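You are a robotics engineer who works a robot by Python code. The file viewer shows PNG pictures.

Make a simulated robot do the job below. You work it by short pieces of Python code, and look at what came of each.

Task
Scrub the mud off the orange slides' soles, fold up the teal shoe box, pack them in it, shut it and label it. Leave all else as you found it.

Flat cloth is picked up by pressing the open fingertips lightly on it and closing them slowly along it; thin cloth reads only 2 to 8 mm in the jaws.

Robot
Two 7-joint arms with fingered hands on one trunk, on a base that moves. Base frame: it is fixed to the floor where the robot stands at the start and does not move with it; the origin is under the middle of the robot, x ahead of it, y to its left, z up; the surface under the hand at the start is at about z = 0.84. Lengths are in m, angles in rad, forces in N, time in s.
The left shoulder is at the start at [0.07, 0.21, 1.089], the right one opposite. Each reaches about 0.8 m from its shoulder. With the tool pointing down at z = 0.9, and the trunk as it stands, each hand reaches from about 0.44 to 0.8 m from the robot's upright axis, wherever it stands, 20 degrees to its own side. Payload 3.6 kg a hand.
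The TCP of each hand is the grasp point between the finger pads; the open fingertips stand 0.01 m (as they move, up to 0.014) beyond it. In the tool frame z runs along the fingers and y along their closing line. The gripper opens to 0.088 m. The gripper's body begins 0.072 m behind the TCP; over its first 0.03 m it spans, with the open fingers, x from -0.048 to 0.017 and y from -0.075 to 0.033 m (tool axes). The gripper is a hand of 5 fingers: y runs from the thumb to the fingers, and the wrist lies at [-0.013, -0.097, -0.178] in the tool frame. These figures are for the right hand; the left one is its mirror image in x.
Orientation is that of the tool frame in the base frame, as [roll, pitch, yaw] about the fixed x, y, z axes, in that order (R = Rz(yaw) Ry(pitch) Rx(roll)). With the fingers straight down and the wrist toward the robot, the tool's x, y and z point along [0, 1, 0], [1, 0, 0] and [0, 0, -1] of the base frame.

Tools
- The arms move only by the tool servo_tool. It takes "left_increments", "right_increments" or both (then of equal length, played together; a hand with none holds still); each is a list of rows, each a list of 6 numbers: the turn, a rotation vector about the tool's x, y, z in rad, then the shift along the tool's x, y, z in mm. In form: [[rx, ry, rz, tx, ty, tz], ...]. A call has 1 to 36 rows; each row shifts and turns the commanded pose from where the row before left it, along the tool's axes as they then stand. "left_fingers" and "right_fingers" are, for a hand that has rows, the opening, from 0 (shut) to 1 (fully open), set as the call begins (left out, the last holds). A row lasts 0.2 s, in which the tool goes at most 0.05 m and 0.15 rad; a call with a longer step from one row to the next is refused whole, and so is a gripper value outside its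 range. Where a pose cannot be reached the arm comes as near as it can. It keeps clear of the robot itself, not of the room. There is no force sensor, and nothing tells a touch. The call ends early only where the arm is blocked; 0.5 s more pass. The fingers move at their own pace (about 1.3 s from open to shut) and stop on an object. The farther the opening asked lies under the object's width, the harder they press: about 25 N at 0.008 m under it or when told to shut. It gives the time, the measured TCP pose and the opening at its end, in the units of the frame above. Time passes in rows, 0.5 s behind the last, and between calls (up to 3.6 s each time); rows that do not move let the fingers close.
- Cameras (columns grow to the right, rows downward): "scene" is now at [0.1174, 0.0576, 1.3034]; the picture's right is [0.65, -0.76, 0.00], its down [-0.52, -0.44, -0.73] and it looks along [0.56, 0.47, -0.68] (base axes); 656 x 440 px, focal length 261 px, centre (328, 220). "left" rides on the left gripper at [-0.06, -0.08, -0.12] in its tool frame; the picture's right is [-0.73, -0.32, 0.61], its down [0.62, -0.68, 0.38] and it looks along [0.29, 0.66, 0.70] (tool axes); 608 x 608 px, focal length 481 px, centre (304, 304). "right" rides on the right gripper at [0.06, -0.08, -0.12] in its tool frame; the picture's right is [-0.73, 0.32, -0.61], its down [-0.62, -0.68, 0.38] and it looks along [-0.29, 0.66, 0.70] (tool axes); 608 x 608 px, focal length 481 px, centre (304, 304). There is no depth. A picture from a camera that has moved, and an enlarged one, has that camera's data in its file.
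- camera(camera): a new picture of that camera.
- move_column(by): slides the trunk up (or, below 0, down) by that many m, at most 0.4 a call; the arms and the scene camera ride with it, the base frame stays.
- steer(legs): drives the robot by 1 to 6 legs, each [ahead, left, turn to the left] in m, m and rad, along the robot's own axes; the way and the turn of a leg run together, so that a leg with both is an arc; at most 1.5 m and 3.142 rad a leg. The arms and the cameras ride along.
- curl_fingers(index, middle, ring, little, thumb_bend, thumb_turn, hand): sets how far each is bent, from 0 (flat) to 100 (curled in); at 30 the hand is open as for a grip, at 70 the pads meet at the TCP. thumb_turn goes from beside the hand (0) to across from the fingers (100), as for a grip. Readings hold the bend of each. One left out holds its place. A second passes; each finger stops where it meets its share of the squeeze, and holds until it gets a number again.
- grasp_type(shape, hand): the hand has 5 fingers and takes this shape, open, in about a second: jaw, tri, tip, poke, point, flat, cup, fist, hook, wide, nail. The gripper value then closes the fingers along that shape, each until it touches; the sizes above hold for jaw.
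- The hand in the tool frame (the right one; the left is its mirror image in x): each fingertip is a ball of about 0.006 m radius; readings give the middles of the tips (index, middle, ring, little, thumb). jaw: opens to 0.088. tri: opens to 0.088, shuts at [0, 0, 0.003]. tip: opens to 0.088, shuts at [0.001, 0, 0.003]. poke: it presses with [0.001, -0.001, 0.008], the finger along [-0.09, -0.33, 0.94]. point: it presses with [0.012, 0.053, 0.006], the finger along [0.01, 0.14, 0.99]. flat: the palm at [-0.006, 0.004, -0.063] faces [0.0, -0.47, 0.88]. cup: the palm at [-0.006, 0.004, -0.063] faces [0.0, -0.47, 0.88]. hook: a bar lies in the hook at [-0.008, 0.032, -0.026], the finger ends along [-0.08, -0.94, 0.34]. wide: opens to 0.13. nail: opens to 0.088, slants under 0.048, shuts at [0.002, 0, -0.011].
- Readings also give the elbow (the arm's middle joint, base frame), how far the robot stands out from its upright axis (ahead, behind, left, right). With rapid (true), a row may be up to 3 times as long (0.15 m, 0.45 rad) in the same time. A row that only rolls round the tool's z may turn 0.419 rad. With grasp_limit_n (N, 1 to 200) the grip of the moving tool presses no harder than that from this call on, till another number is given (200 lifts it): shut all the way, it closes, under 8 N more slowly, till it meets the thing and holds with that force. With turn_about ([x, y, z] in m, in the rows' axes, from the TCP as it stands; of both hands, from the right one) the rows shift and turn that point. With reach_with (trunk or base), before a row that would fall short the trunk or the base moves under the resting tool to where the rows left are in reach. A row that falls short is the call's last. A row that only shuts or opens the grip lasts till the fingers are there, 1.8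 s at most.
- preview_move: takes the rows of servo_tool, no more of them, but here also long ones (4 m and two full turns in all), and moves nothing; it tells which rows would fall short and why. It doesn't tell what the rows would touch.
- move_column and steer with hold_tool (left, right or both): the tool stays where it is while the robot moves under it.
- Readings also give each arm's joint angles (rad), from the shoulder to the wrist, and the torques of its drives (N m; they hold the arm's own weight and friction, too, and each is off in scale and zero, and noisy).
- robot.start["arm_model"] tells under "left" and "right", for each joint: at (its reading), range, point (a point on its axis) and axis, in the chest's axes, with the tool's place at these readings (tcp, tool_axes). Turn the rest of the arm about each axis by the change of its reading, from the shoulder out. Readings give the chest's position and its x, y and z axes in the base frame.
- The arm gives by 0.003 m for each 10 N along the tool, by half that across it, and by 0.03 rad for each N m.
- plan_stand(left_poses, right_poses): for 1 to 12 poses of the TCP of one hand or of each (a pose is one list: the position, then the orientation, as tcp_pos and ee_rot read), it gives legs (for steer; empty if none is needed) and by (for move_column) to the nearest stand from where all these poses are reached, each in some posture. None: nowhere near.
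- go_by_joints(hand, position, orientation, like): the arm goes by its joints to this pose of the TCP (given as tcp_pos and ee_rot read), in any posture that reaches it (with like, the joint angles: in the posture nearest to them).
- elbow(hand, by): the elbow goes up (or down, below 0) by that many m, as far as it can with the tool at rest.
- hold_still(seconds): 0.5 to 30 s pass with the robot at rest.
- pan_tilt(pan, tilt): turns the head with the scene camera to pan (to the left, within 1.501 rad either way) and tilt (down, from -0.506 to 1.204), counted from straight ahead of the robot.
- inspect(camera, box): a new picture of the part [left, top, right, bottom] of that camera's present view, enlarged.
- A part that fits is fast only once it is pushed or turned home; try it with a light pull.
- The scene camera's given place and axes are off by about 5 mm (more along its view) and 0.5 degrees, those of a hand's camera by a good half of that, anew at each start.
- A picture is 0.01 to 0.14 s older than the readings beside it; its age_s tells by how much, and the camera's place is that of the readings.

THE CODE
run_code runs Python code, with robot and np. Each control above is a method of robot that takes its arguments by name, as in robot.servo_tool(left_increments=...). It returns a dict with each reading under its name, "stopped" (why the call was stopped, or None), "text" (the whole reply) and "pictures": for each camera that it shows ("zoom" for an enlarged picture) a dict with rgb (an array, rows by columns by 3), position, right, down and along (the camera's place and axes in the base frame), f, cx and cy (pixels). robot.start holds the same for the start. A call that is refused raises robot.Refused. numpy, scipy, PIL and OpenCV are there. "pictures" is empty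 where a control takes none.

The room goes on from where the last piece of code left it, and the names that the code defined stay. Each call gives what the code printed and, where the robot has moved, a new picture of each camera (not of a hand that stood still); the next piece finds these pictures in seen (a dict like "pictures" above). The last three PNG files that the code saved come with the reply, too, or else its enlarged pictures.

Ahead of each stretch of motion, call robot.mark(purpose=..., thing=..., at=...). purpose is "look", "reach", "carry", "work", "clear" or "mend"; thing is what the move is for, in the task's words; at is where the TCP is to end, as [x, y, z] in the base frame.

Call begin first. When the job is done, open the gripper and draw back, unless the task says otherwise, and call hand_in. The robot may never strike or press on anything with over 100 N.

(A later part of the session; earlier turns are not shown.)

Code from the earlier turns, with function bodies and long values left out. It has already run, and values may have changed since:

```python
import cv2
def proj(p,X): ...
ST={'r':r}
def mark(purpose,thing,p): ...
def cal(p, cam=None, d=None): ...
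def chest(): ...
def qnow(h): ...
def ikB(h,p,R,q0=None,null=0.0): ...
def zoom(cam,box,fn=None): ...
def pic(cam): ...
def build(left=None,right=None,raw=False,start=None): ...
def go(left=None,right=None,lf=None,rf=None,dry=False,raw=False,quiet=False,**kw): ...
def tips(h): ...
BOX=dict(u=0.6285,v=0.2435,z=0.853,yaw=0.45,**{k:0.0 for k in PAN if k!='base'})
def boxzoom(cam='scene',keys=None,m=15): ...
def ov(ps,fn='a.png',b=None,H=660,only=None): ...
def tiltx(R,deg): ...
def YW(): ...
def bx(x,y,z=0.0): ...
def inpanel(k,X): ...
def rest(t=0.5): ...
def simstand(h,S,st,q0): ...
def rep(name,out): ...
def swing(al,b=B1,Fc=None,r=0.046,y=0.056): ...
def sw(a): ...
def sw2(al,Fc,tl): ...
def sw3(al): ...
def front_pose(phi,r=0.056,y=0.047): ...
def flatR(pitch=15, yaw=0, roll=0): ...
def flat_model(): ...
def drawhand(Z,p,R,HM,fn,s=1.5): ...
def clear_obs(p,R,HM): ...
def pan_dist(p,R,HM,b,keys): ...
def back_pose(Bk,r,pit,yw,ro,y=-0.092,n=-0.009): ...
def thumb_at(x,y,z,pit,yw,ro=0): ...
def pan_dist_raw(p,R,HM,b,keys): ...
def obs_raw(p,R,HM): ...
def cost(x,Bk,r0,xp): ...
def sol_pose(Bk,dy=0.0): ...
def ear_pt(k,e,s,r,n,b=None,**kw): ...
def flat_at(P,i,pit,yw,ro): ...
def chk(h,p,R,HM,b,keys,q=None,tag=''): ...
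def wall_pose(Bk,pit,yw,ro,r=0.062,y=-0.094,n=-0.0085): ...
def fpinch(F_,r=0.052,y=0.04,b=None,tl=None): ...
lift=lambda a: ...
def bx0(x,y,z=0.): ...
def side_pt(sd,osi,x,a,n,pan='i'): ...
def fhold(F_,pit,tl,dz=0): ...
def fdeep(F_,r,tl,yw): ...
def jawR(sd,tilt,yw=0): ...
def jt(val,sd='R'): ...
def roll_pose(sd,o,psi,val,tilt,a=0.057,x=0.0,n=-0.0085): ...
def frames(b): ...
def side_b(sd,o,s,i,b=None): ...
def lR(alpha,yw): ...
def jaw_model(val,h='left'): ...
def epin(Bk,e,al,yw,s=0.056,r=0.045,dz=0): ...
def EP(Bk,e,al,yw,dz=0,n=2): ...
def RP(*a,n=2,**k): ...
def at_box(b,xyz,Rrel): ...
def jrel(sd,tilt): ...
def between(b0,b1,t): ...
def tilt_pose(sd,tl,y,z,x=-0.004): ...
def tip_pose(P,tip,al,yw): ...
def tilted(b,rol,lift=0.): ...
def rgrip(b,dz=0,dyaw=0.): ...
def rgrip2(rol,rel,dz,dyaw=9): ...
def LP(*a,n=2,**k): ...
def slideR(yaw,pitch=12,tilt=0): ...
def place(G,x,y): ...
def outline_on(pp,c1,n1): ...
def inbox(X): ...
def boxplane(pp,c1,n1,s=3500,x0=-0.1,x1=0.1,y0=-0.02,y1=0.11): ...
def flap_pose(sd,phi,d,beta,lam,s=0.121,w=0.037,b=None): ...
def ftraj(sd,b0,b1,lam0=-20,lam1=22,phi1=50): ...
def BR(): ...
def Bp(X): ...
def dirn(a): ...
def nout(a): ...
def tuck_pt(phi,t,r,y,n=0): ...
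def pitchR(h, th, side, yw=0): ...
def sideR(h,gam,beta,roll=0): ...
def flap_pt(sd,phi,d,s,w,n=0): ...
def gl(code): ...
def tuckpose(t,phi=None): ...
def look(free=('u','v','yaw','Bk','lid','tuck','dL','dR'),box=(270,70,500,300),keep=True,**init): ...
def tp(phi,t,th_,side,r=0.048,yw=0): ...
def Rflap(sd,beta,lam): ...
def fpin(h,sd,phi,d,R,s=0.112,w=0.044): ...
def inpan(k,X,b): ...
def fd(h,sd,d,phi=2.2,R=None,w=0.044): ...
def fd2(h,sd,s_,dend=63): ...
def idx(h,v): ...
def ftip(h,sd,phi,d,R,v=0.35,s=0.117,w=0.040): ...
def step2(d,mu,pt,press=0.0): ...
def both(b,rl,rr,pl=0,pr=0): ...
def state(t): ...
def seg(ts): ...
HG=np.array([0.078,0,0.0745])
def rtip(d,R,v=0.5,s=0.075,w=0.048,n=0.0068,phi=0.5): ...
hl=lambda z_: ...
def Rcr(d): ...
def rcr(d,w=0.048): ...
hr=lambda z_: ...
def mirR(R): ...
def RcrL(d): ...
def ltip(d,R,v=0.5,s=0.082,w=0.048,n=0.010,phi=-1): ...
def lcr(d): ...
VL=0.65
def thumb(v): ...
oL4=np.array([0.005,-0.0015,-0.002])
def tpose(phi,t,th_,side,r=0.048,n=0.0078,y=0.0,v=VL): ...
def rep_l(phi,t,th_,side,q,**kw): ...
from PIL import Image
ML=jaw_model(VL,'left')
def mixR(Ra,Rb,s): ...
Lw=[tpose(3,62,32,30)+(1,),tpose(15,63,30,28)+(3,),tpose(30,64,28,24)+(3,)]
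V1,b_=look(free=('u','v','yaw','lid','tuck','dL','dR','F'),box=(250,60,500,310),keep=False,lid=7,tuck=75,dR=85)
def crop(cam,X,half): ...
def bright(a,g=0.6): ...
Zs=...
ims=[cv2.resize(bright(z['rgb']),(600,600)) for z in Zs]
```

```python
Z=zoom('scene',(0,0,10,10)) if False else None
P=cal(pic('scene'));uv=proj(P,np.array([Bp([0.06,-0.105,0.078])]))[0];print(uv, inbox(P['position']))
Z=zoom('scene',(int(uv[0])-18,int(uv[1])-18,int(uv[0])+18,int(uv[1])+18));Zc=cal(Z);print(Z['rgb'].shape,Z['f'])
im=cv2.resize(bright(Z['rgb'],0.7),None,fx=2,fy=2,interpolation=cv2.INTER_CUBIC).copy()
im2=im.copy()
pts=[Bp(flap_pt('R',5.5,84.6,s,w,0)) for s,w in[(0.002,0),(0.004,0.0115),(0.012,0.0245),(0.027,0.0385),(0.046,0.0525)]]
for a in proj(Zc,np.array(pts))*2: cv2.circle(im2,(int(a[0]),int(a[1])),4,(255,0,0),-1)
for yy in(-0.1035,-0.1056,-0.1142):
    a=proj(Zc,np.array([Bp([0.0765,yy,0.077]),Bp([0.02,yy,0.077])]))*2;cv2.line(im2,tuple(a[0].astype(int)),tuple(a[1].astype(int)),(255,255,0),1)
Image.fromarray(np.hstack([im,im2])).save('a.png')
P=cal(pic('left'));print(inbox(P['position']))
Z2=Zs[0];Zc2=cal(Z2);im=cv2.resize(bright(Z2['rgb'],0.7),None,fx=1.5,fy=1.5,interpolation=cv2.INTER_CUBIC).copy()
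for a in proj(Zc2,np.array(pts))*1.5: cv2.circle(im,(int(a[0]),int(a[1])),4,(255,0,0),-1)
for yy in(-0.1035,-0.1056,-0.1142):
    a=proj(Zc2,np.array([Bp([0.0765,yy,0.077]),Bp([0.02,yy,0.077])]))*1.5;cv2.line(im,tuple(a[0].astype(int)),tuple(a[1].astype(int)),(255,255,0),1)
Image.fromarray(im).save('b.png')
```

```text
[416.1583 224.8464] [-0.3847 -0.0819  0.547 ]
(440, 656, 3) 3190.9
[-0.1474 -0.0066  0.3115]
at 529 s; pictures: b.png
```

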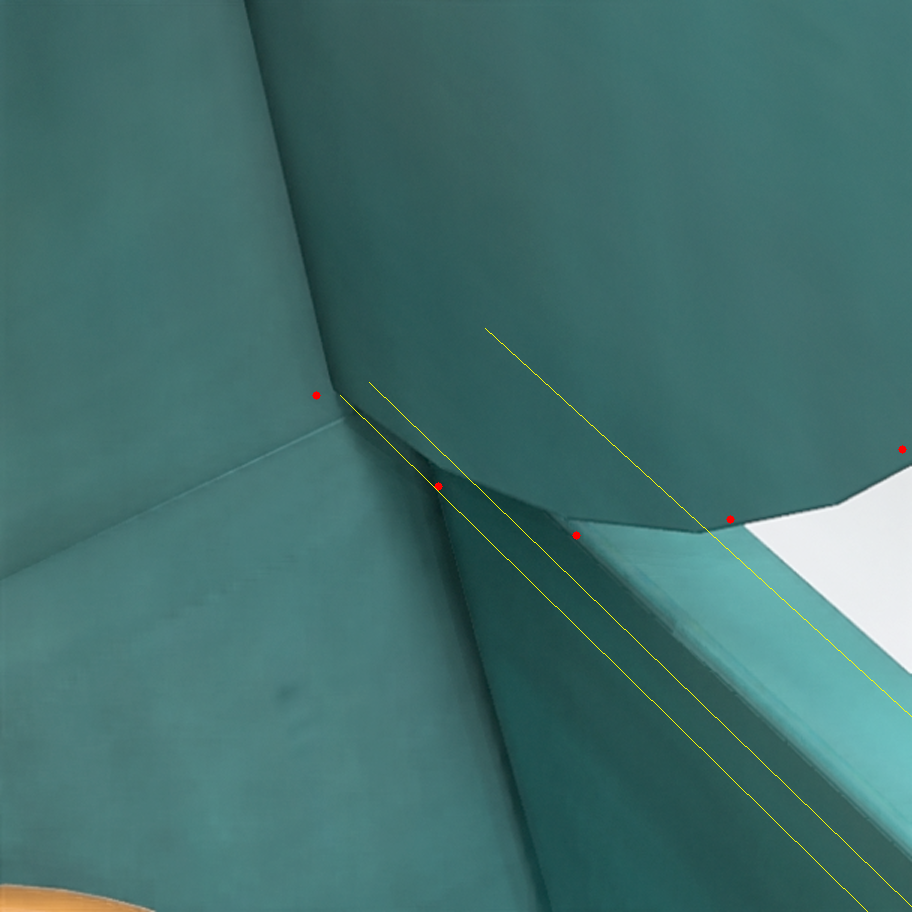

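```python
im=cv2.resize(bright(Z['rgb'],0.7),None,fx=2,fy=2,interpolation=cv2.INTER_CUBIC).copy()
for a in proj(Zc,np.array(pts))*2: cv2.circle(im,(int(a[0]),int(a[1])),3,(255,0,0),-1)
for yy in(-0.1035,-0.1142):
    a=proj(Zc,np.array([Bp([0.0765,yy,0.077]),Bp([0.02,yy,0.077])]))*2;cv2.line(im,tuple(a[0].astype(int)),tuple(a[1].astype(int)),(255,255,0),1)
Image.fromarray(im).save('d.png')
```

```text
at 529 s; pictures: d.png
```

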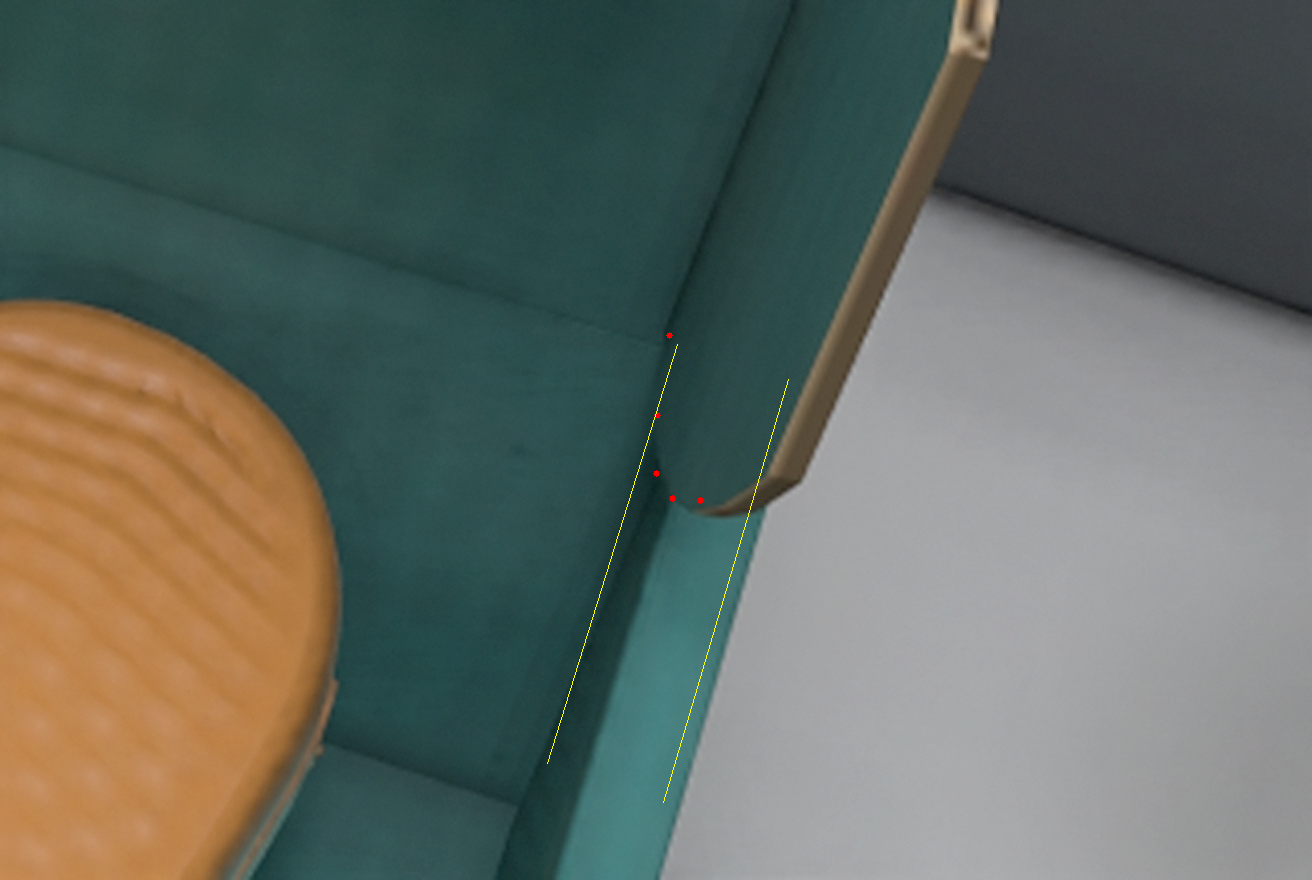

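```python
BOX.update(u=0.5900,v=0.1317,yaw=8.0,lid=4.8,tuck=64,dR=84.6,dL=88.7)
def thp(x,z,th_,side,y=0.0,v=VL):
    R=pitchR('left',th_,side);return Bp([x,y,z])-R@thumb(v)+oL4,R
tp=tuck_pt(5,85,0.024,0,0.0078);print(tp)
Lw=[thp(-0.040,0.258,29,26)+(2,),thp(-0.005,0.281,31,29)+(2,),thp(0.036,0.270,32,30)+(2,),thp(tp[0],tp[2],32,30)+(3,)]
S=build(Lw,None);q=None
for i,(p,R) in enumerate(S['left']):
    q=chk('left',p-oL4,R,ML,dict(BOX,lid=0,tuck=62),['lid','tuck','dL'],q,'L%d'%i);print('     ',pan_dist(p-oL4,R,ML[29:],dict(BOX,lid=5,tuck=62),['tuck']),pan_dist(p-oL4,R,ML[29:],dict(BOX,lid=0,tuck=62),['tuck']))
```

```text
[0.0405 0.     0.2367]
L0 0.0 [ 1.37  0.83 -1.33  2.25  0.52 -0.96  1.5 ] el [0.24 0.43 1.15] {} {'tuck': (-0.008, 10)}
      {'tuck': (0.042, 0)} {'tuck': (0.059, 0)}
L1 0.0 [ 1.41  0.83 -1.31  2.23  0.59 -0.94  1.48] el [0.24 0.43 1.17] {} {'tuck': (0.017, 10)}
      {'tuck': (0.032, 0)} {'tuck': (0.048, 0)}
L2 0.0 [ 1.44  0.81 -1.3   2.17  0.63 -0.89  1.45] el [0.24 0.43 1.17] {} {}
      {'tuck': (0.023, 0)} {'tuck': (0.035, 0)}
L3 0.0 [ 1.44  0.79 -1.29  2.09  0.65 -0.83  1.42] el [0.25 0.42 1.17] {} {}
      {'tuck': (0.018, 0)} {'tuck': (0.021, 0)}
L4 0.0 [ 1.44  0.75 -1.3   1.99  0.65 -0.76  1.38] el [0.26 0.42 1.17] {} {'tuck': (0.008, 29)}
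      {'tuck': (0.02, 0)} {'tuck': (0.008, 0)}
L5 0.0 [ 1.42  0.72 -1.31  1.92  0.64 -0.71  1.37] el [0.27 0.41 1.16] {} {'tuck': (0.009, 29)}
      {'tuck': (0.019, 0)} {'tuck': (0.009, 0)}
L6 0.0 [ 1.4   0.71 -1.32  1.92  0.61 -0.7   1.37] el [0.27 0.41 1.16] {} {'tuck': (-0.0, 29)}
      {'tuck': (0.01, 0)} {'tuck': (-0.0, 0)}
L7 0.0 [ 1.36  0.71 -1.32  1.91  0.56 -0.68  1.38] el [0.27 0.41 1.15] {} {'tuck': (-0.008, 30)}
      {'tuck': (-0.002, 0)} {'tuck': (-0.008, 1)}
L8 0.0001 [ 1.34  0.71 -1.32  1.91  0.54 -0.67  1.39] el [0.27 0.41 1.14] {} {'tuck': (-0.008, 31)}
      {'tuck': (-0.007, 0)} {'tuck': (-0.008, 2)}
at 529 s; pictures: none, as the robot has not moved
```

```python
Lw=[thp(-0.040,0.258,29,26)+(2,),thp(-0.005,0.282,31,29)+(2,),thp(0.038,0.270,32,30)+(2,),thp(tp[0],tp[2],32,30)+(3,)]
mark('mend','teal shoe box lid',Lw[-1][0])
r=go(left=Lw)
V1,b_=look(free=('u','v','yaw','lid','tuck','dL','dR','F'),box=(250,60,500,310),keep=False,lid=3,tuck=85)
print(inbox(tips('left')).round(4))
```

```text
left t 531.6 at [0.659  0.1414 1.1108] dev mm [-4.4  0.5  3.6] deg [-0.1 -0.4  0.1] open 0.0559 q [1.36, 0.71, -1.325, 1.918, 0.536, -0.682, 1.401] el [0.26 0.41 1.14] tq [7.91, 0.39, 4.37, 0.52, -0.03, 0.22, -0.09]
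fit {'u': (np.float64(0.5902), 0.1), 'v': (np.float64(0.132), 0.1), 'yaw': (np.float64(8.1), 0.0), 'lid': (np.float64(3.6), 0.1), 'tuck': (np.float64(87.3), 0.2), 'dL': (np.float64(91.1), 0.2), 'dR': (np.float64(84.3), 0.2), 'F': (np.float64(88.3), 0.1)}
[[ 0.0996 -0.006   0.2762]
 [ 0.1043  0.0061  0.2711]
 [ 0.1051  0.0194  0.2662]
 [ 0.1036  0.0361  0.2704]
 [ 0.0424 -0.0016  0.2379]]
at 532 s; pictures: scene, left, a.png, b.png
```

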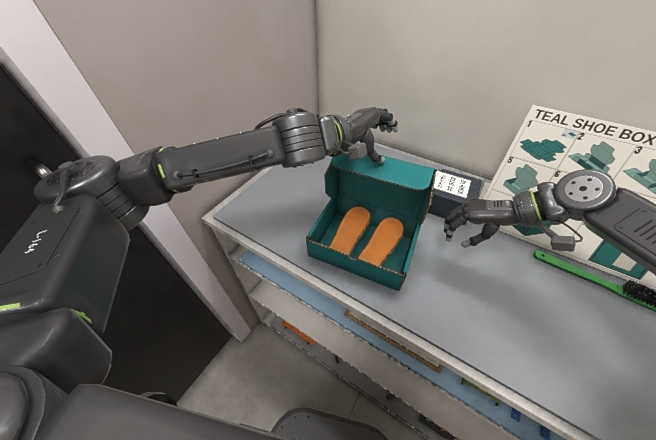

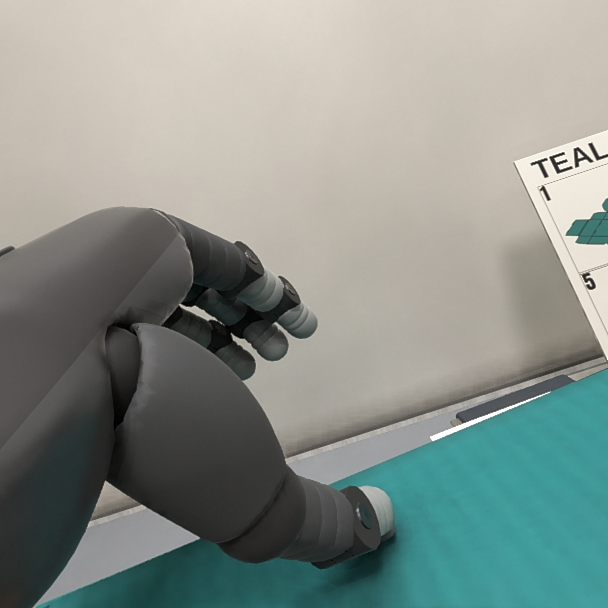

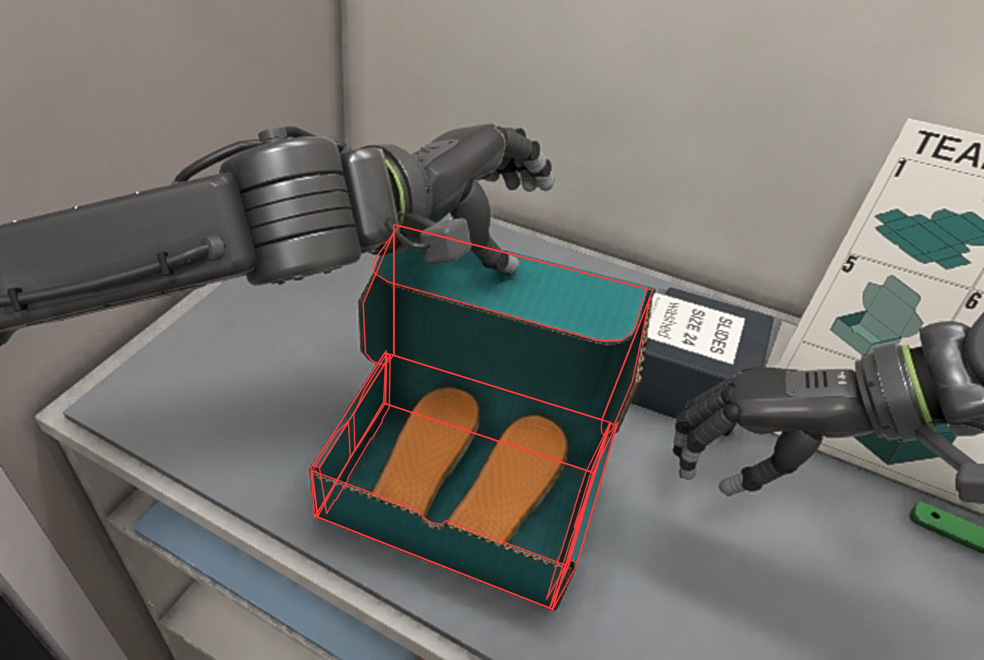

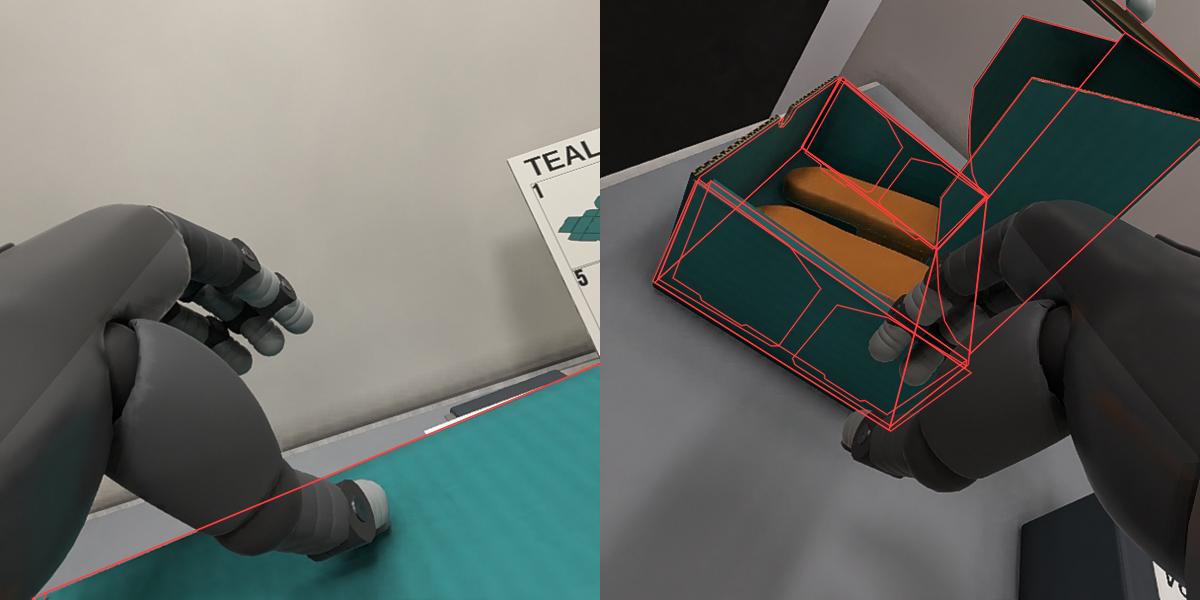

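```python
BOX.update(b_)
P=cal(pic('scene'));uv=proj(P,np.array([Bp([0.055,0.105,0.085])]))[0]
Z=zoom('scene',(int(uv[0])-18,int(uv[1])-18,int(uv[0])+18,int(uv[1])+18));Zc=cal(Z)
im=cv2.resize(bright(Z['rgb'],0.7),None,fx=2,fy=2,interpolation=cv2.INTER_CUBIC).copy()
pts=[Bp(flap_pt('L',4,89,s,w,0)) for s,w in[(0.002,0),(0.004,0.0115),(0.012,0.0245),(0.027,0.0385),(0.046,0.0525)]]
for a in proj(Zc,np.array(pts))*2: cv2.circle(im,(int(a[0]),int(a[1])),3,(255,0,0),-1)
for yy in(0.1035,0.1142):
    a=proj(Zc,np.array([Bp([0.0765,yy,0.077]),Bp([0.02,yy,0.077])]))*2;cv2.line(im,tuple(a[0].astype(int)),tuple(a[1].astype(int)),(255,255,0),1)
Image.fromarray(im).save('d.png')
```

```text
at 532 s; pictures: d.png
```

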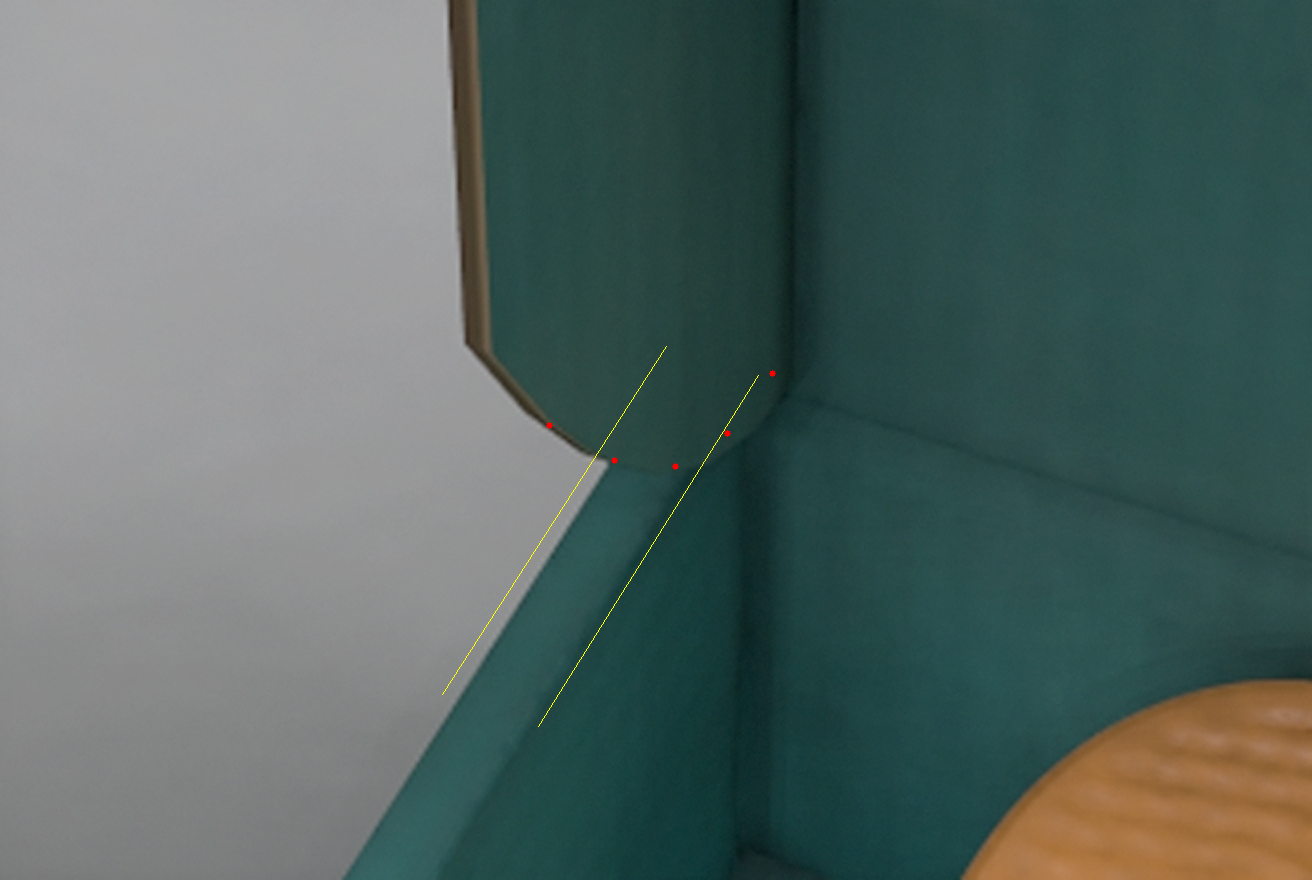

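```python
Lw=[tpose(19,88,30,27,r=0.025)+(5,)]
mark('work','teal shoe box lid',Lw[-1][0])
r=go(left=Lw)
V1,b_=look(free=('u','v','yaw','lid','tuck','dL','dR','F'),box=(250,60,500,310),keep=False,lid=17,tuck=90)
print(inbox(tips('left')).round(4))
```

```text
left t 533.4 at [0.6205 0.1367 1.0932] dev mm [-5.   0.9  2.5] deg [ 0.1 -0.5  0.3] open 0.0581 q [1.349, 0.766, -1.349, 2.077, 0.476, -0.815, 1.473] el [0.25 0.42 1.14] tq [7.61, 1.84, 4.71, 0.75, -0.12, 0.12, -0.09]
fit {'u': (np.float64(0.59), 0.1), 'v': (np.float64(0.132), 0.1), 'yaw': (np.float64(8.0), 0.0), 'lid': (np.float64(13.1), 0.0), 'tuck': (np.float64(99.0), 0.3), 'dL': (np.float64(90.6), 0.3), 'dR': (np.float64(84.1), 0.2), 'F': (np.float64(88.5), 0.1)}
[[ 0.0613 -0.0055  0.2574]
 [ 0.0654  0.0069  0.2526]
 [ 0.0657  0.0205  0.2484]
 [ 0.0639  0.0369  0.2535]
 [ 0.0001 -0.0004  0.222 ]]
at 534 s; pictures: scene, left, a.png, b.png
```

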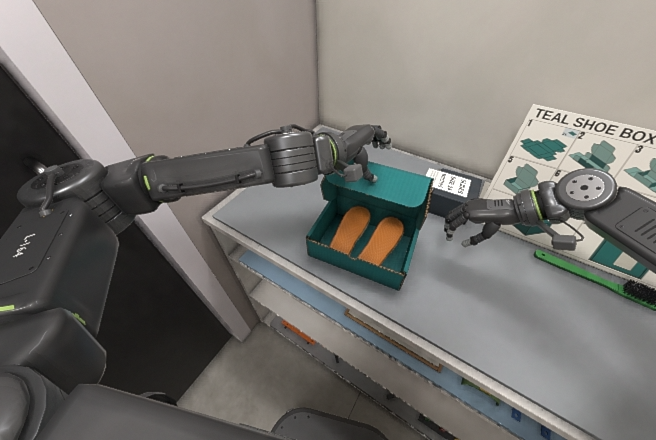

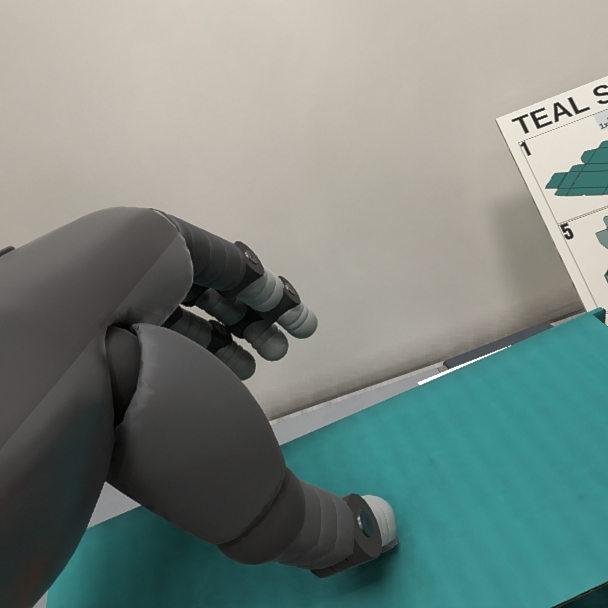

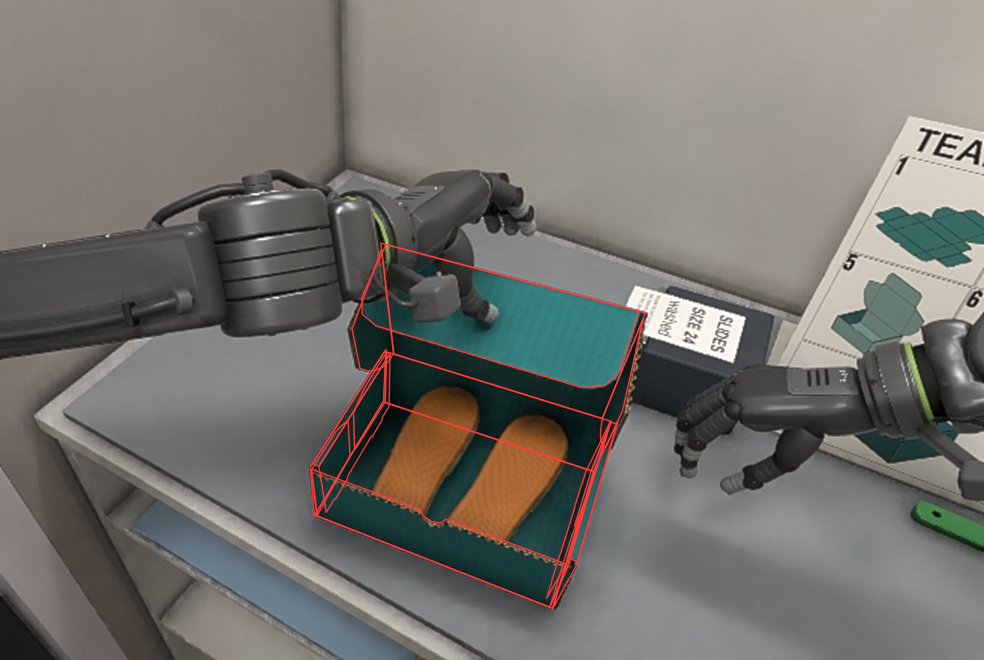

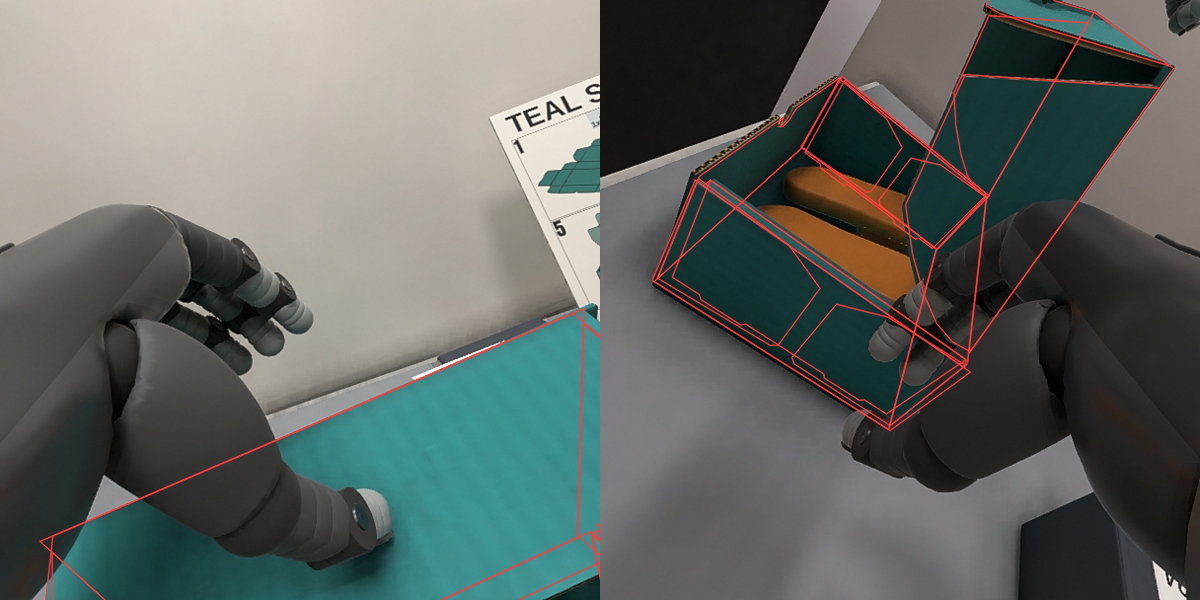

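```python
BOX.update(b_)
def lidfr(X,phi):
    C=HG+0.155*dirn(phi);d=X-C;return np.c_[d@dirn(phi),X[:,1],d@nout(phi)]
print('thumb in lid frame',lidfr(inbox(tips('left')),13.6).round(4))
print('tool tips',np.array(ST['r']['left_fingertips']))
q0=qnow('left')
for v in (0.46,0.5,0.55):
  M=jaw_model(v,'left')
  for pit,side in[(0,27),(-6,30),(-12,33),(-12,42),(-20,40)]:
    p,R=tpose(13.6,99,pit,side,r=0.042,v=v);q,e,J=ikB('left',p,R,q0);X=inbox(p-oL4+M[:,:3]@R.T)
    f=lidfr(X[[0,5,10,15]],13.6)
    print(v,pit,side,round(e,4),q.round(2),J[3].round(2),'a',f[:,0].round(3),'n',f[:,2].round(3),pan_dist(p-oL4,R,M[:29],dict(BOX,lid=13.1,tuck=99),['lid','tuck']))
```

```text
thumb in lid frame [[ 0.0266 -0.0055  0.027 ]
 [ 0.0211  0.007   0.0299]
 [ 0.0169  0.0206  0.0291]
 [ 0.0223  0.037   0.0285]
 [ 0.0067 -0.0004 -0.0409]]
tool tips [[-0.0048  0.0349  0.0038]
 [ 0.0091  0.0361  0.0037]
 [ 0.0229  0.0342  0.0009]
 [ 0.0352  0.0353 -0.0112]
 [-0.0003 -0.0358  0.0008]]
0.46 0 27 0.0 [ 1.57  0.65 -1.46  1.79  1.26 -0.97  1.18] [0.29 0.4  1.19] a [-0.01  -0.016 -0.02  -0.016] n [0.009 0.007 0.006 0.009] {'lid': (-0.002, 10), 'tuck': (0.005, 0)}
0.46 -6 30 0.0 [ 1.57  0.63 -1.46  1.71  1.41 -0.98  1.12] [0.29 0.39 1.19] a [-0.015 -0.022 -0.026 -0.024] n [0.007 0.005 0.004 0.006] {'lid': (-0.005, 10), 'tuck': (0.006, 19)}
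0.46 -12 33 0.0 [ 1.56  0.61 -1.45  1.63  1.54 -1.01  1.08] [0.3  0.39 1.19] a [-0.02  -0.027 -0.031 -0.03 ] n [0.006 0.002 0.    0.003] {'lid': (-0.007, 10), 'tuck': (0.0, 19)}
0.46 -12 42 0.0001 [ 1.51  0.66 -1.43  1.65  1.6  -0.89  1.08] [0.28 0.4  1.17] a [-0.019 -0.028 -0.034 -0.035] n [ 0.006  0.002 -0.001  0.   ] {'lid': (-0.007, 15), 'tuck': (-0.005, 19)}
0.46 -20 40 0.0 [ 1.53  0.6  -1.43  1.54  1.7  -1.03  1.04] [0.3  0.39 1.18] a [-0.026 -0.033 -0.039 -0.04 ] n [ 0.002 -0.003 -0.006 -0.005] {'lid': (-0.006, 0), 'tuck': (-0.002, 19)}
0.5 0 27 0.0 [ 1.57  0.64 -1.46  1.78  1.26 -0.96  1.18] [0.29 0.4  1.19] a [-0.011 -0.017 -0.02  -0.017] n [0.012 0.011 0.01  0.013] {'lid': (0.001, 10), 'tuck': (0.008, 0)}
0.5 -6 30 0.0 [ 1.57  0.63 -1.46  1.7   1.41 -0.98  1.12] [0.29 0.39 1.19] a [-0.016 -0.023 -0.027 -0.025] n [0.011 0.008 0.007 0.01 ] {'lid': (-0.002, 10), 'tuck': (0.006, 19)}
0.5 -12 33 0.0 [ 1.56  0.61 -1.45  1.62  1.54 -1.01  1.07] [0.3  0.39 1.19] a [-0.021 -0.028 -0.033 -0.032] n [0.009 0.005 0.003 0.006] {'lid': (-0.005, 10), 'tuck': (0.001, 19)}
0.5 -12 42 0.0001 [ 1.51  0.66 -1.43  1.64  1.6  -0.89  1.07] [0.29 0.4  1.17] a [-0.021 -0.029 -0.036 -0.037] n [0.009 0.005 0.002 0.003] {'lid': (-0.007, 10), 'tuck': (-0.003, 19)}
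0.5 -20 40 0.0 [ 1.53  0.59 -1.43  1.54  1.7  -1.03  1.04] [0.3  0.39 1.18] a [-0.028 -0.035 -0.041 -0.042] n [ 0.005  0.    -0.003 -0.002] {'lid': (-0.007, 5), 'tuck': (-0.003, 20)}
0.55 0 27 0.0 [ 1.57  0.64 -1.46  1.77  1.27 -0.96  1.17] [0.29 0.4  1.19] a [-0.012 -0.018 -0.021 -0.018] n [0.016 0.015 0.014 0.017] {'lid': (0.006, 10), 'tuck': (0.012, 0)}
0.55 -6 30 0.0 [ 1.57  0.62 -1.46  1.69  1.41 -0.98  1.11] [0.29 0.39 1.19] a [-0.018 -0.024 -0.028 -0.026] n [0.015 0.012 0.011 0.014] {'lid': (0.002, 10), 'tuck': (0.007, 19)}
0.55 -12 33 0.0 [ 1.56  0.6  -1.45  1.61  1.54 -1.01  1.06] [0.3  0.39 1.19] a [-0.023 -0.03  -0.035 -0.034] n [0.012 0.009 0.007 0.01 ] {'lid': (-0.001, 10), 'tuck': (0.003, 19)}
0.55 -12 42 0.0001 [ 1.51  0.65 -1.43  1.63  1.61 -0.89  1.06] [0.29 0.4  1.17] a [-0.023 -0.031 -0.037 -0.039] n [0.013 0.009 0.006 0.007] {'lid': (-0.003, 10), 'tuck': (-0.001, 19)}
0.55 -20 40 0.0 [ 1.53  0.59 -1.43  1.52  1.71 -1.03  1.03] [0.3  0.39 1.18] a [-0.03  -0.038 -0.043 -0.044] n [0.009 0.004 0.    0.002] {'lid': (-0.007, 10), 'tuck': (-0.004, 20)}
at 534 s; pictures: none, as the robot has not moved
```

```python
VL=0.57;ML=jaw_model(VL,'left')
def tp_(phi,t,pit,side,r=0.044): return tpose(phi,t,pit,side,r=r,v=VL)
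Lraw=[tp_(13.6,99,pit,27+(30-pit)/36,0.042) for pit in (27,21,14,7,1,-4,-7)]
q=qnow('left')
for p,R in Lraw:
    q,e,J=ikB('left',p,R,q);X=inbox(p-oL4+ML[:,:3]@R.T);f=lidfr(X[[0,5,10,15]],13.6)
    print(round(e,4),q.round(2),'a',f[:,0].round(3),'n',f[:,2].round(3),pan_dist(p-oL4,R,ML[:29],dict(BOX,lid=13.1,tuck=99),['lid','tuck']))
for phi,t,pit,side,r_ in [(18,99,-5,27,0.047),(30,99,6,24,0.047),(42,99,18,20,0.047),(55,100,30,17,0.047),(55,106,29,17,0.047),(62,106,36,15,0.047),(68,106,42,15,0.047)]:
    p,R=tp_(phi,t,pit,side,r_);q,e,J=ikB('left',p,R,q);X=inbox(p-oL4+ML[:,:3]@R.T);f=lidfr(X[[0,5,10,15]],phi)
    print(phi,t,round(e,4),q.round(2),J[3].round(2),'a',f[:,0].round(3),'n',f[:,2].round(3),pan_dist(p-oL4,R,ML[:29],dict(BOX,lid=phi-0.5,tuck=t),['lid','tuck']),pan_dist(p-oL4,R,ML[29:],dict(BOX,lid=phi-0.5,tuck=t),['F']),pan_dist(p-oL4,R,ML[30:],dict(BOX,lid=phi-0.5,tuck=t),['tuck']))
```

```text
0.0 [ 1.37  0.76 -1.37  2.05  0.56 -0.81  1.45] a [0.017 0.011 0.007 0.011] n [0.017 0.019 0.02  0.021] {'lid': (0.013, 10), 'tuck': (0.013, 10)}
0.0 [ 1.43  0.74 -1.4   2.    0.73 -0.83  1.39] a [0.011 0.004 0.    0.004] n [0.019 0.019 0.02  0.021] {'lid': (0.012, 5), 'tuck': (0.012, 5)}
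0.0 [ 1.49  0.71 -1.42  1.93  0.92 -0.86  1.32] a [ 0.003 -0.003 -0.007 -0.003] n [0.019 0.019 0.019 0.021] {'lid': (0.011, 5), 'tuck': (0.011, 0)}
0.0 [ 1.53  0.68 -1.44  1.85  1.11 -0.9   1.24] a [-0.005 -0.011 -0.015 -0.011] n [0.019 0.018 0.018 0.02 ] {'lid': (0.01, 10), 'tuck': (0.011, 0)}
0.0 [ 1.55  0.65 -1.45  1.78  1.25 -0.95  1.18] a [-0.011 -0.017 -0.021 -0.018] n [0.018 0.017 0.016 0.019] {'lid': (0.008, 10), 'tuck': (0.013, 0)}
0.0 [ 1.57  0.62 -1.45  1.71  1.35 -0.99  1.12] a [-0.016 -0.022 -0.026 -0.023] n [0.017 0.015 0.014 0.017] {'lid': (0.005, 10), 'tuck': (0.011, 19)}
0.0 [ 1.57  0.6  -1.44  1.67  1.41 -1.03  1.1 ] a [-0.019 -0.025 -0.029 -0.026] n [0.016 0.014 0.012 0.015] {'lid': (0.004, 10), 'tuck': (0.009, 19)}
18 99 0.0 [ 1.56  0.64 -1.46  1.77  1.33 -1.01  1.16] [0.29 0.4  1.19] a [-0.023 -0.028 -0.032 -0.029] n [0.01  0.008 0.006 0.009] {'lid': (-0.002, 10), 'tuck': (0.004, 19)} {'F': (0.141, 0)} {'tuck': (0.012, 0)}
30 99 0.0 [ 1.53  0.74 -1.52  2.02  0.98 -0.95  1.38] [0.27 0.41 1.18] a [-0.024 -0.029 -0.032 -0.028] n [0.009 0.007 0.006 0.01 ] {'lid': (-0.002, 10), 'tuck': (0.007, 19)} {'F': (0.11, 0)} {'tuck': (0.012, 0)}
42 99 0.0 [ 1.43  0.79 -1.56  2.22  0.53 -1.    1.58] [0.25 0.42 1.15] a [-0.024 -0.029 -0.03  -0.026] n [0.009 0.007 0.007 0.011] {'lid': (-0.002, 10), 'tuck': (0.01, 19)} {'F': (0.078, 0)} {'tuck': (0.013, 0)}
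55 100 0.0 [ 1.25  0.81 -1.62  2.32  0.04 -1.08  1.7 ] [0.24 0.42 1.11] a [-0.026 -0.03  -0.031 -0.026] n [0.009 0.007 0.007 0.011] {'lid': (-0.002, 10), 'tuck': (0.012, 19)} {'F': (0.043, 0)} {'tuck': (0.013, 0)}
55 106 0.0002 [ 1.26  0.8  -1.62  2.3   0.07 -1.07  1.7 ] [0.24 0.42 1.11] a [-0.032 -0.036 -0.037 -0.032] n [0.009 0.007 0.006 0.011] {'lid': (-0.002, 10), 'tuck': (0.008, 19)} {'F': (0.041, 0)} {'tuck': (0.012, 0)}
62 106 0.0 [ 1.15  0.8  -1.65  2.31 -0.21 -1.12  1.74] [0.23 0.42 1.09] a [-0.032 -0.036 -0.036 -0.031] n [0.009 0.007 0.007 0.012] {'lid': (-0.001, 10), 'tuck': (0.01, 19)} {'F': (0.023, 0)} {'tuck': (0.012, 0)}
68 106 0.0 [ 1.06  0.8  -1.68  2.29 -0.45 -1.11  1.81] [0.22 0.41 1.07] a [-0.032 -0.036 -0.036 -0.031] n [0.009 0.007 0.007 0.012] {'lid': (-0.001, 10), 'tuck': (0.01, 19)} {'F': (0.008, 0)} {'tuck': (0.012, 0)}
at 534 s; pictures: none, as the robot has not moved
```

```python
Lw=[tp_(13.8,99,12,27.5,0.042)+(3,),tp_(15,99,-5,28,0.043)+(3,),tp_(21,99,-2,26,0.047)+(2,),tp_(36,99,12,22,0.047)+(4,)]
S=build(Lw,None)
mark('work','teal shoe box lid',Lw[-1][0])
r=go(left=Lw,lf=VL)
V1,b_=look(free=('u','v','yaw','lid','tuck','dL','dR','F'),box=(250,60,500,310),keep=False,lid=35,tuck=99)
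print(inbox(tips('left')).round(4))
```

```text
left t 536.6 at [0.57   0.1303 1.0342] dev mm [-3.7  2.   3.2] deg [ 0.2 -0.4  0.3] open 0.0559 q [1.449, 0.777, -1.491, 2.157, 0.745, -1.002, 1.475] el [0.25 0.42 1.16] tq [5.89, 0.65, 2.98, 2.47, 0.41, 0.09, 0.0]
fit {'u': (np.float64(0.5758), 0.1), 'v': (np.float64(0.1317), 0.1), 'yaw': (np.float64(10.1), 0.0), 'lid': (np.float64(27.1), 0.0), 'tuck': (np.float64(112.3), 0.1), 'dL': (np.float64(88.2), 0.4), 'dR': (np.float64(84.4), 0.2), 'F': (np.float64(88.3), 0.1)}
[[ 0.0113 -0.005   0.1877]
 [ 0.0141  0.01    0.1822]
 [ 0.0139  0.0218  0.1807]
 [ 0.0114  0.0372  0.1854]
 [-0.0496  0.0007  0.1719]]
at 537 s; pictures: scene, left, a.png, b.png
```

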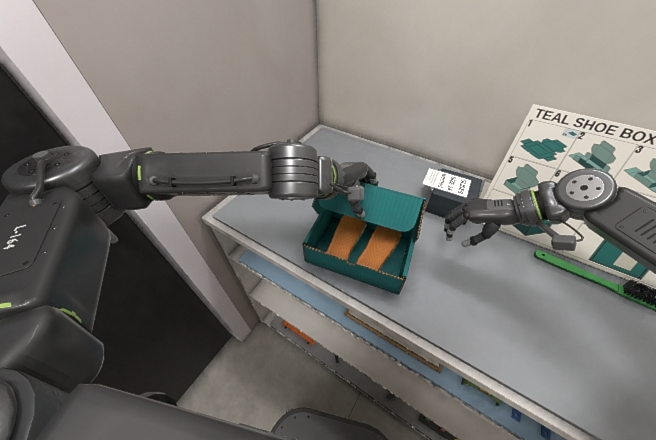

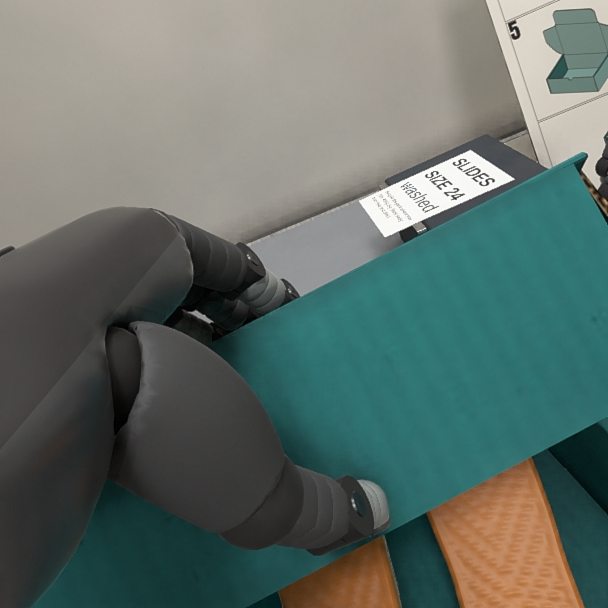

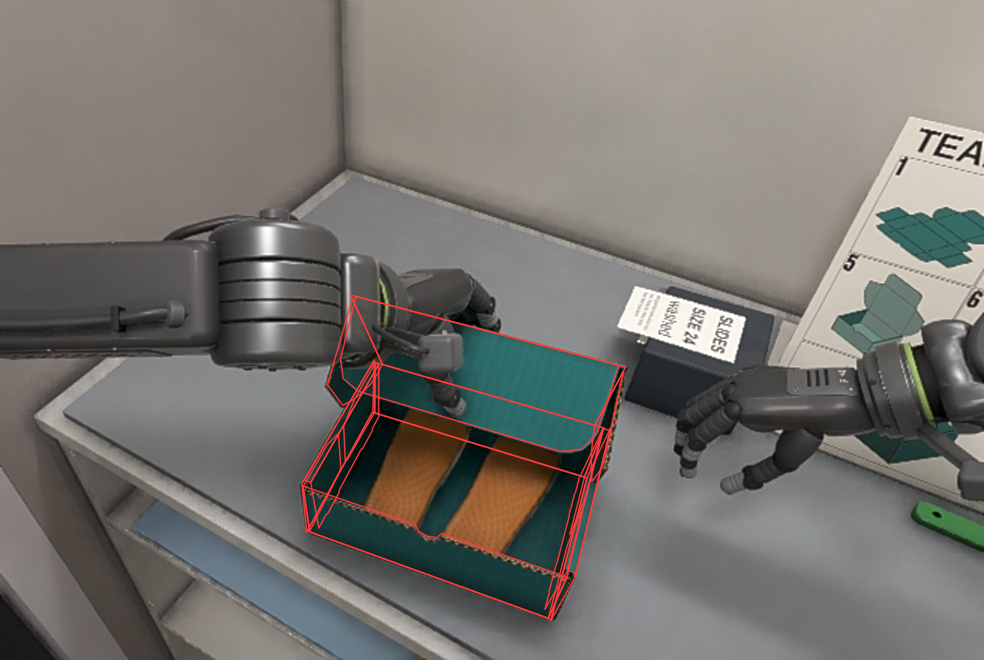

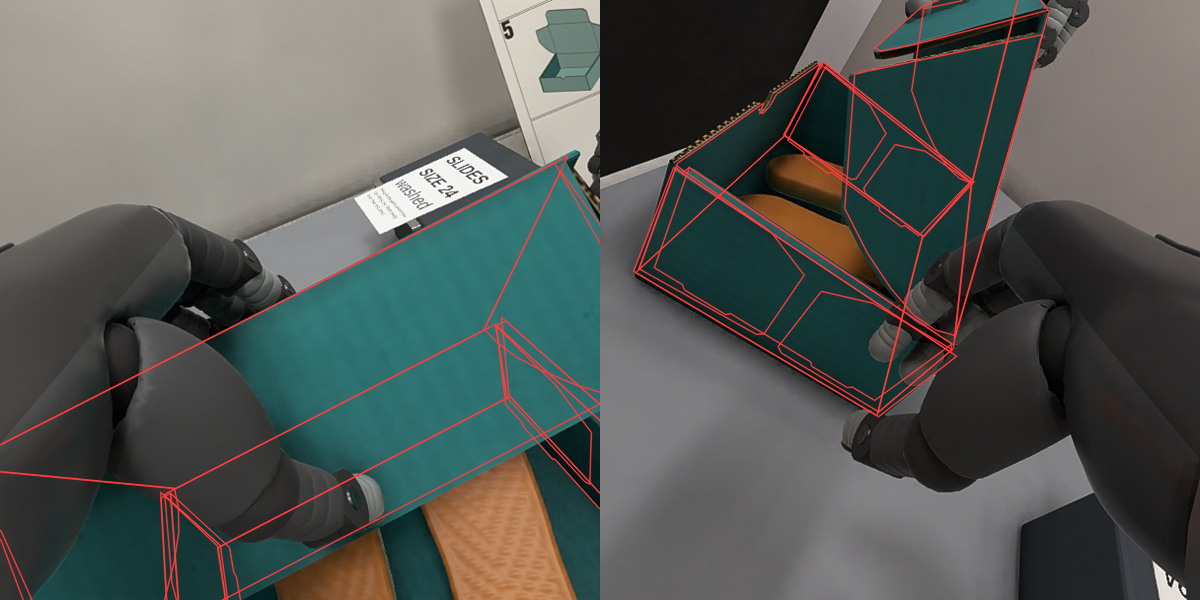

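```python
BOX.update(b_)
print(inbox(tips('left')).round(4)); print(lidfr(inbox(tips('left')),27.6).round(4))
P=cal(pic('scene'));uv=proj(P,np.array([Bp([0.035,-0.105,0.085])]))[0]
Z=zoom('scene',(int(uv[0])-18,int(uv[1])-18,int(uv[0])+18,int(uv[1])+18))
Image.fromarray(cv2.resize(bright(Z['rgb'],0.7),None,fx=1.6,fy=1.6,interpolation=cv2.INTER_CUBIC)).save('a.png')
uv=proj(P,np.array([Bp([0.035,0.105,0.085])]))[0]
Z=zoom('scene',(int(uv[0])-18,int(uv[1])-18,int(uv[0])+18,int(uv[1])+18))
Image.fromarray(cv2.resize(bright(Z['rgb'],0.7),None,fx=1.6,fy=1.6,interpolation=cv2.INTER_CUBIC)).save('b.png')
Z=crop('right',Bp([0.035,-0.105,0.08]),55)
Image.fromarray(cv2.resize(bright(Z['rgb'],0.6),None,fx=1.4,fy=1.4,interpolation=cv2.INTER_CUBIC)).save('c.png')
```

```text
[[ 0.0251 -0.0076  0.1877]
 [ 0.0285  0.0074  0.1822]
 [ 0.0287  0.0192  0.1807]
 [ 0.0267  0.0346  0.1854]
 [-0.0355  0.0004  0.1719]]
[[-0.0302 -0.0076  0.0056]
 [-0.0366  0.0074  0.0061]
 [-0.0381  0.0192  0.0055]
 [-0.033   0.0346  0.0059]
 [-0.0161  0.0004 -0.0555]]
at 537 s; pictures: a.png, b.png, c.png
```

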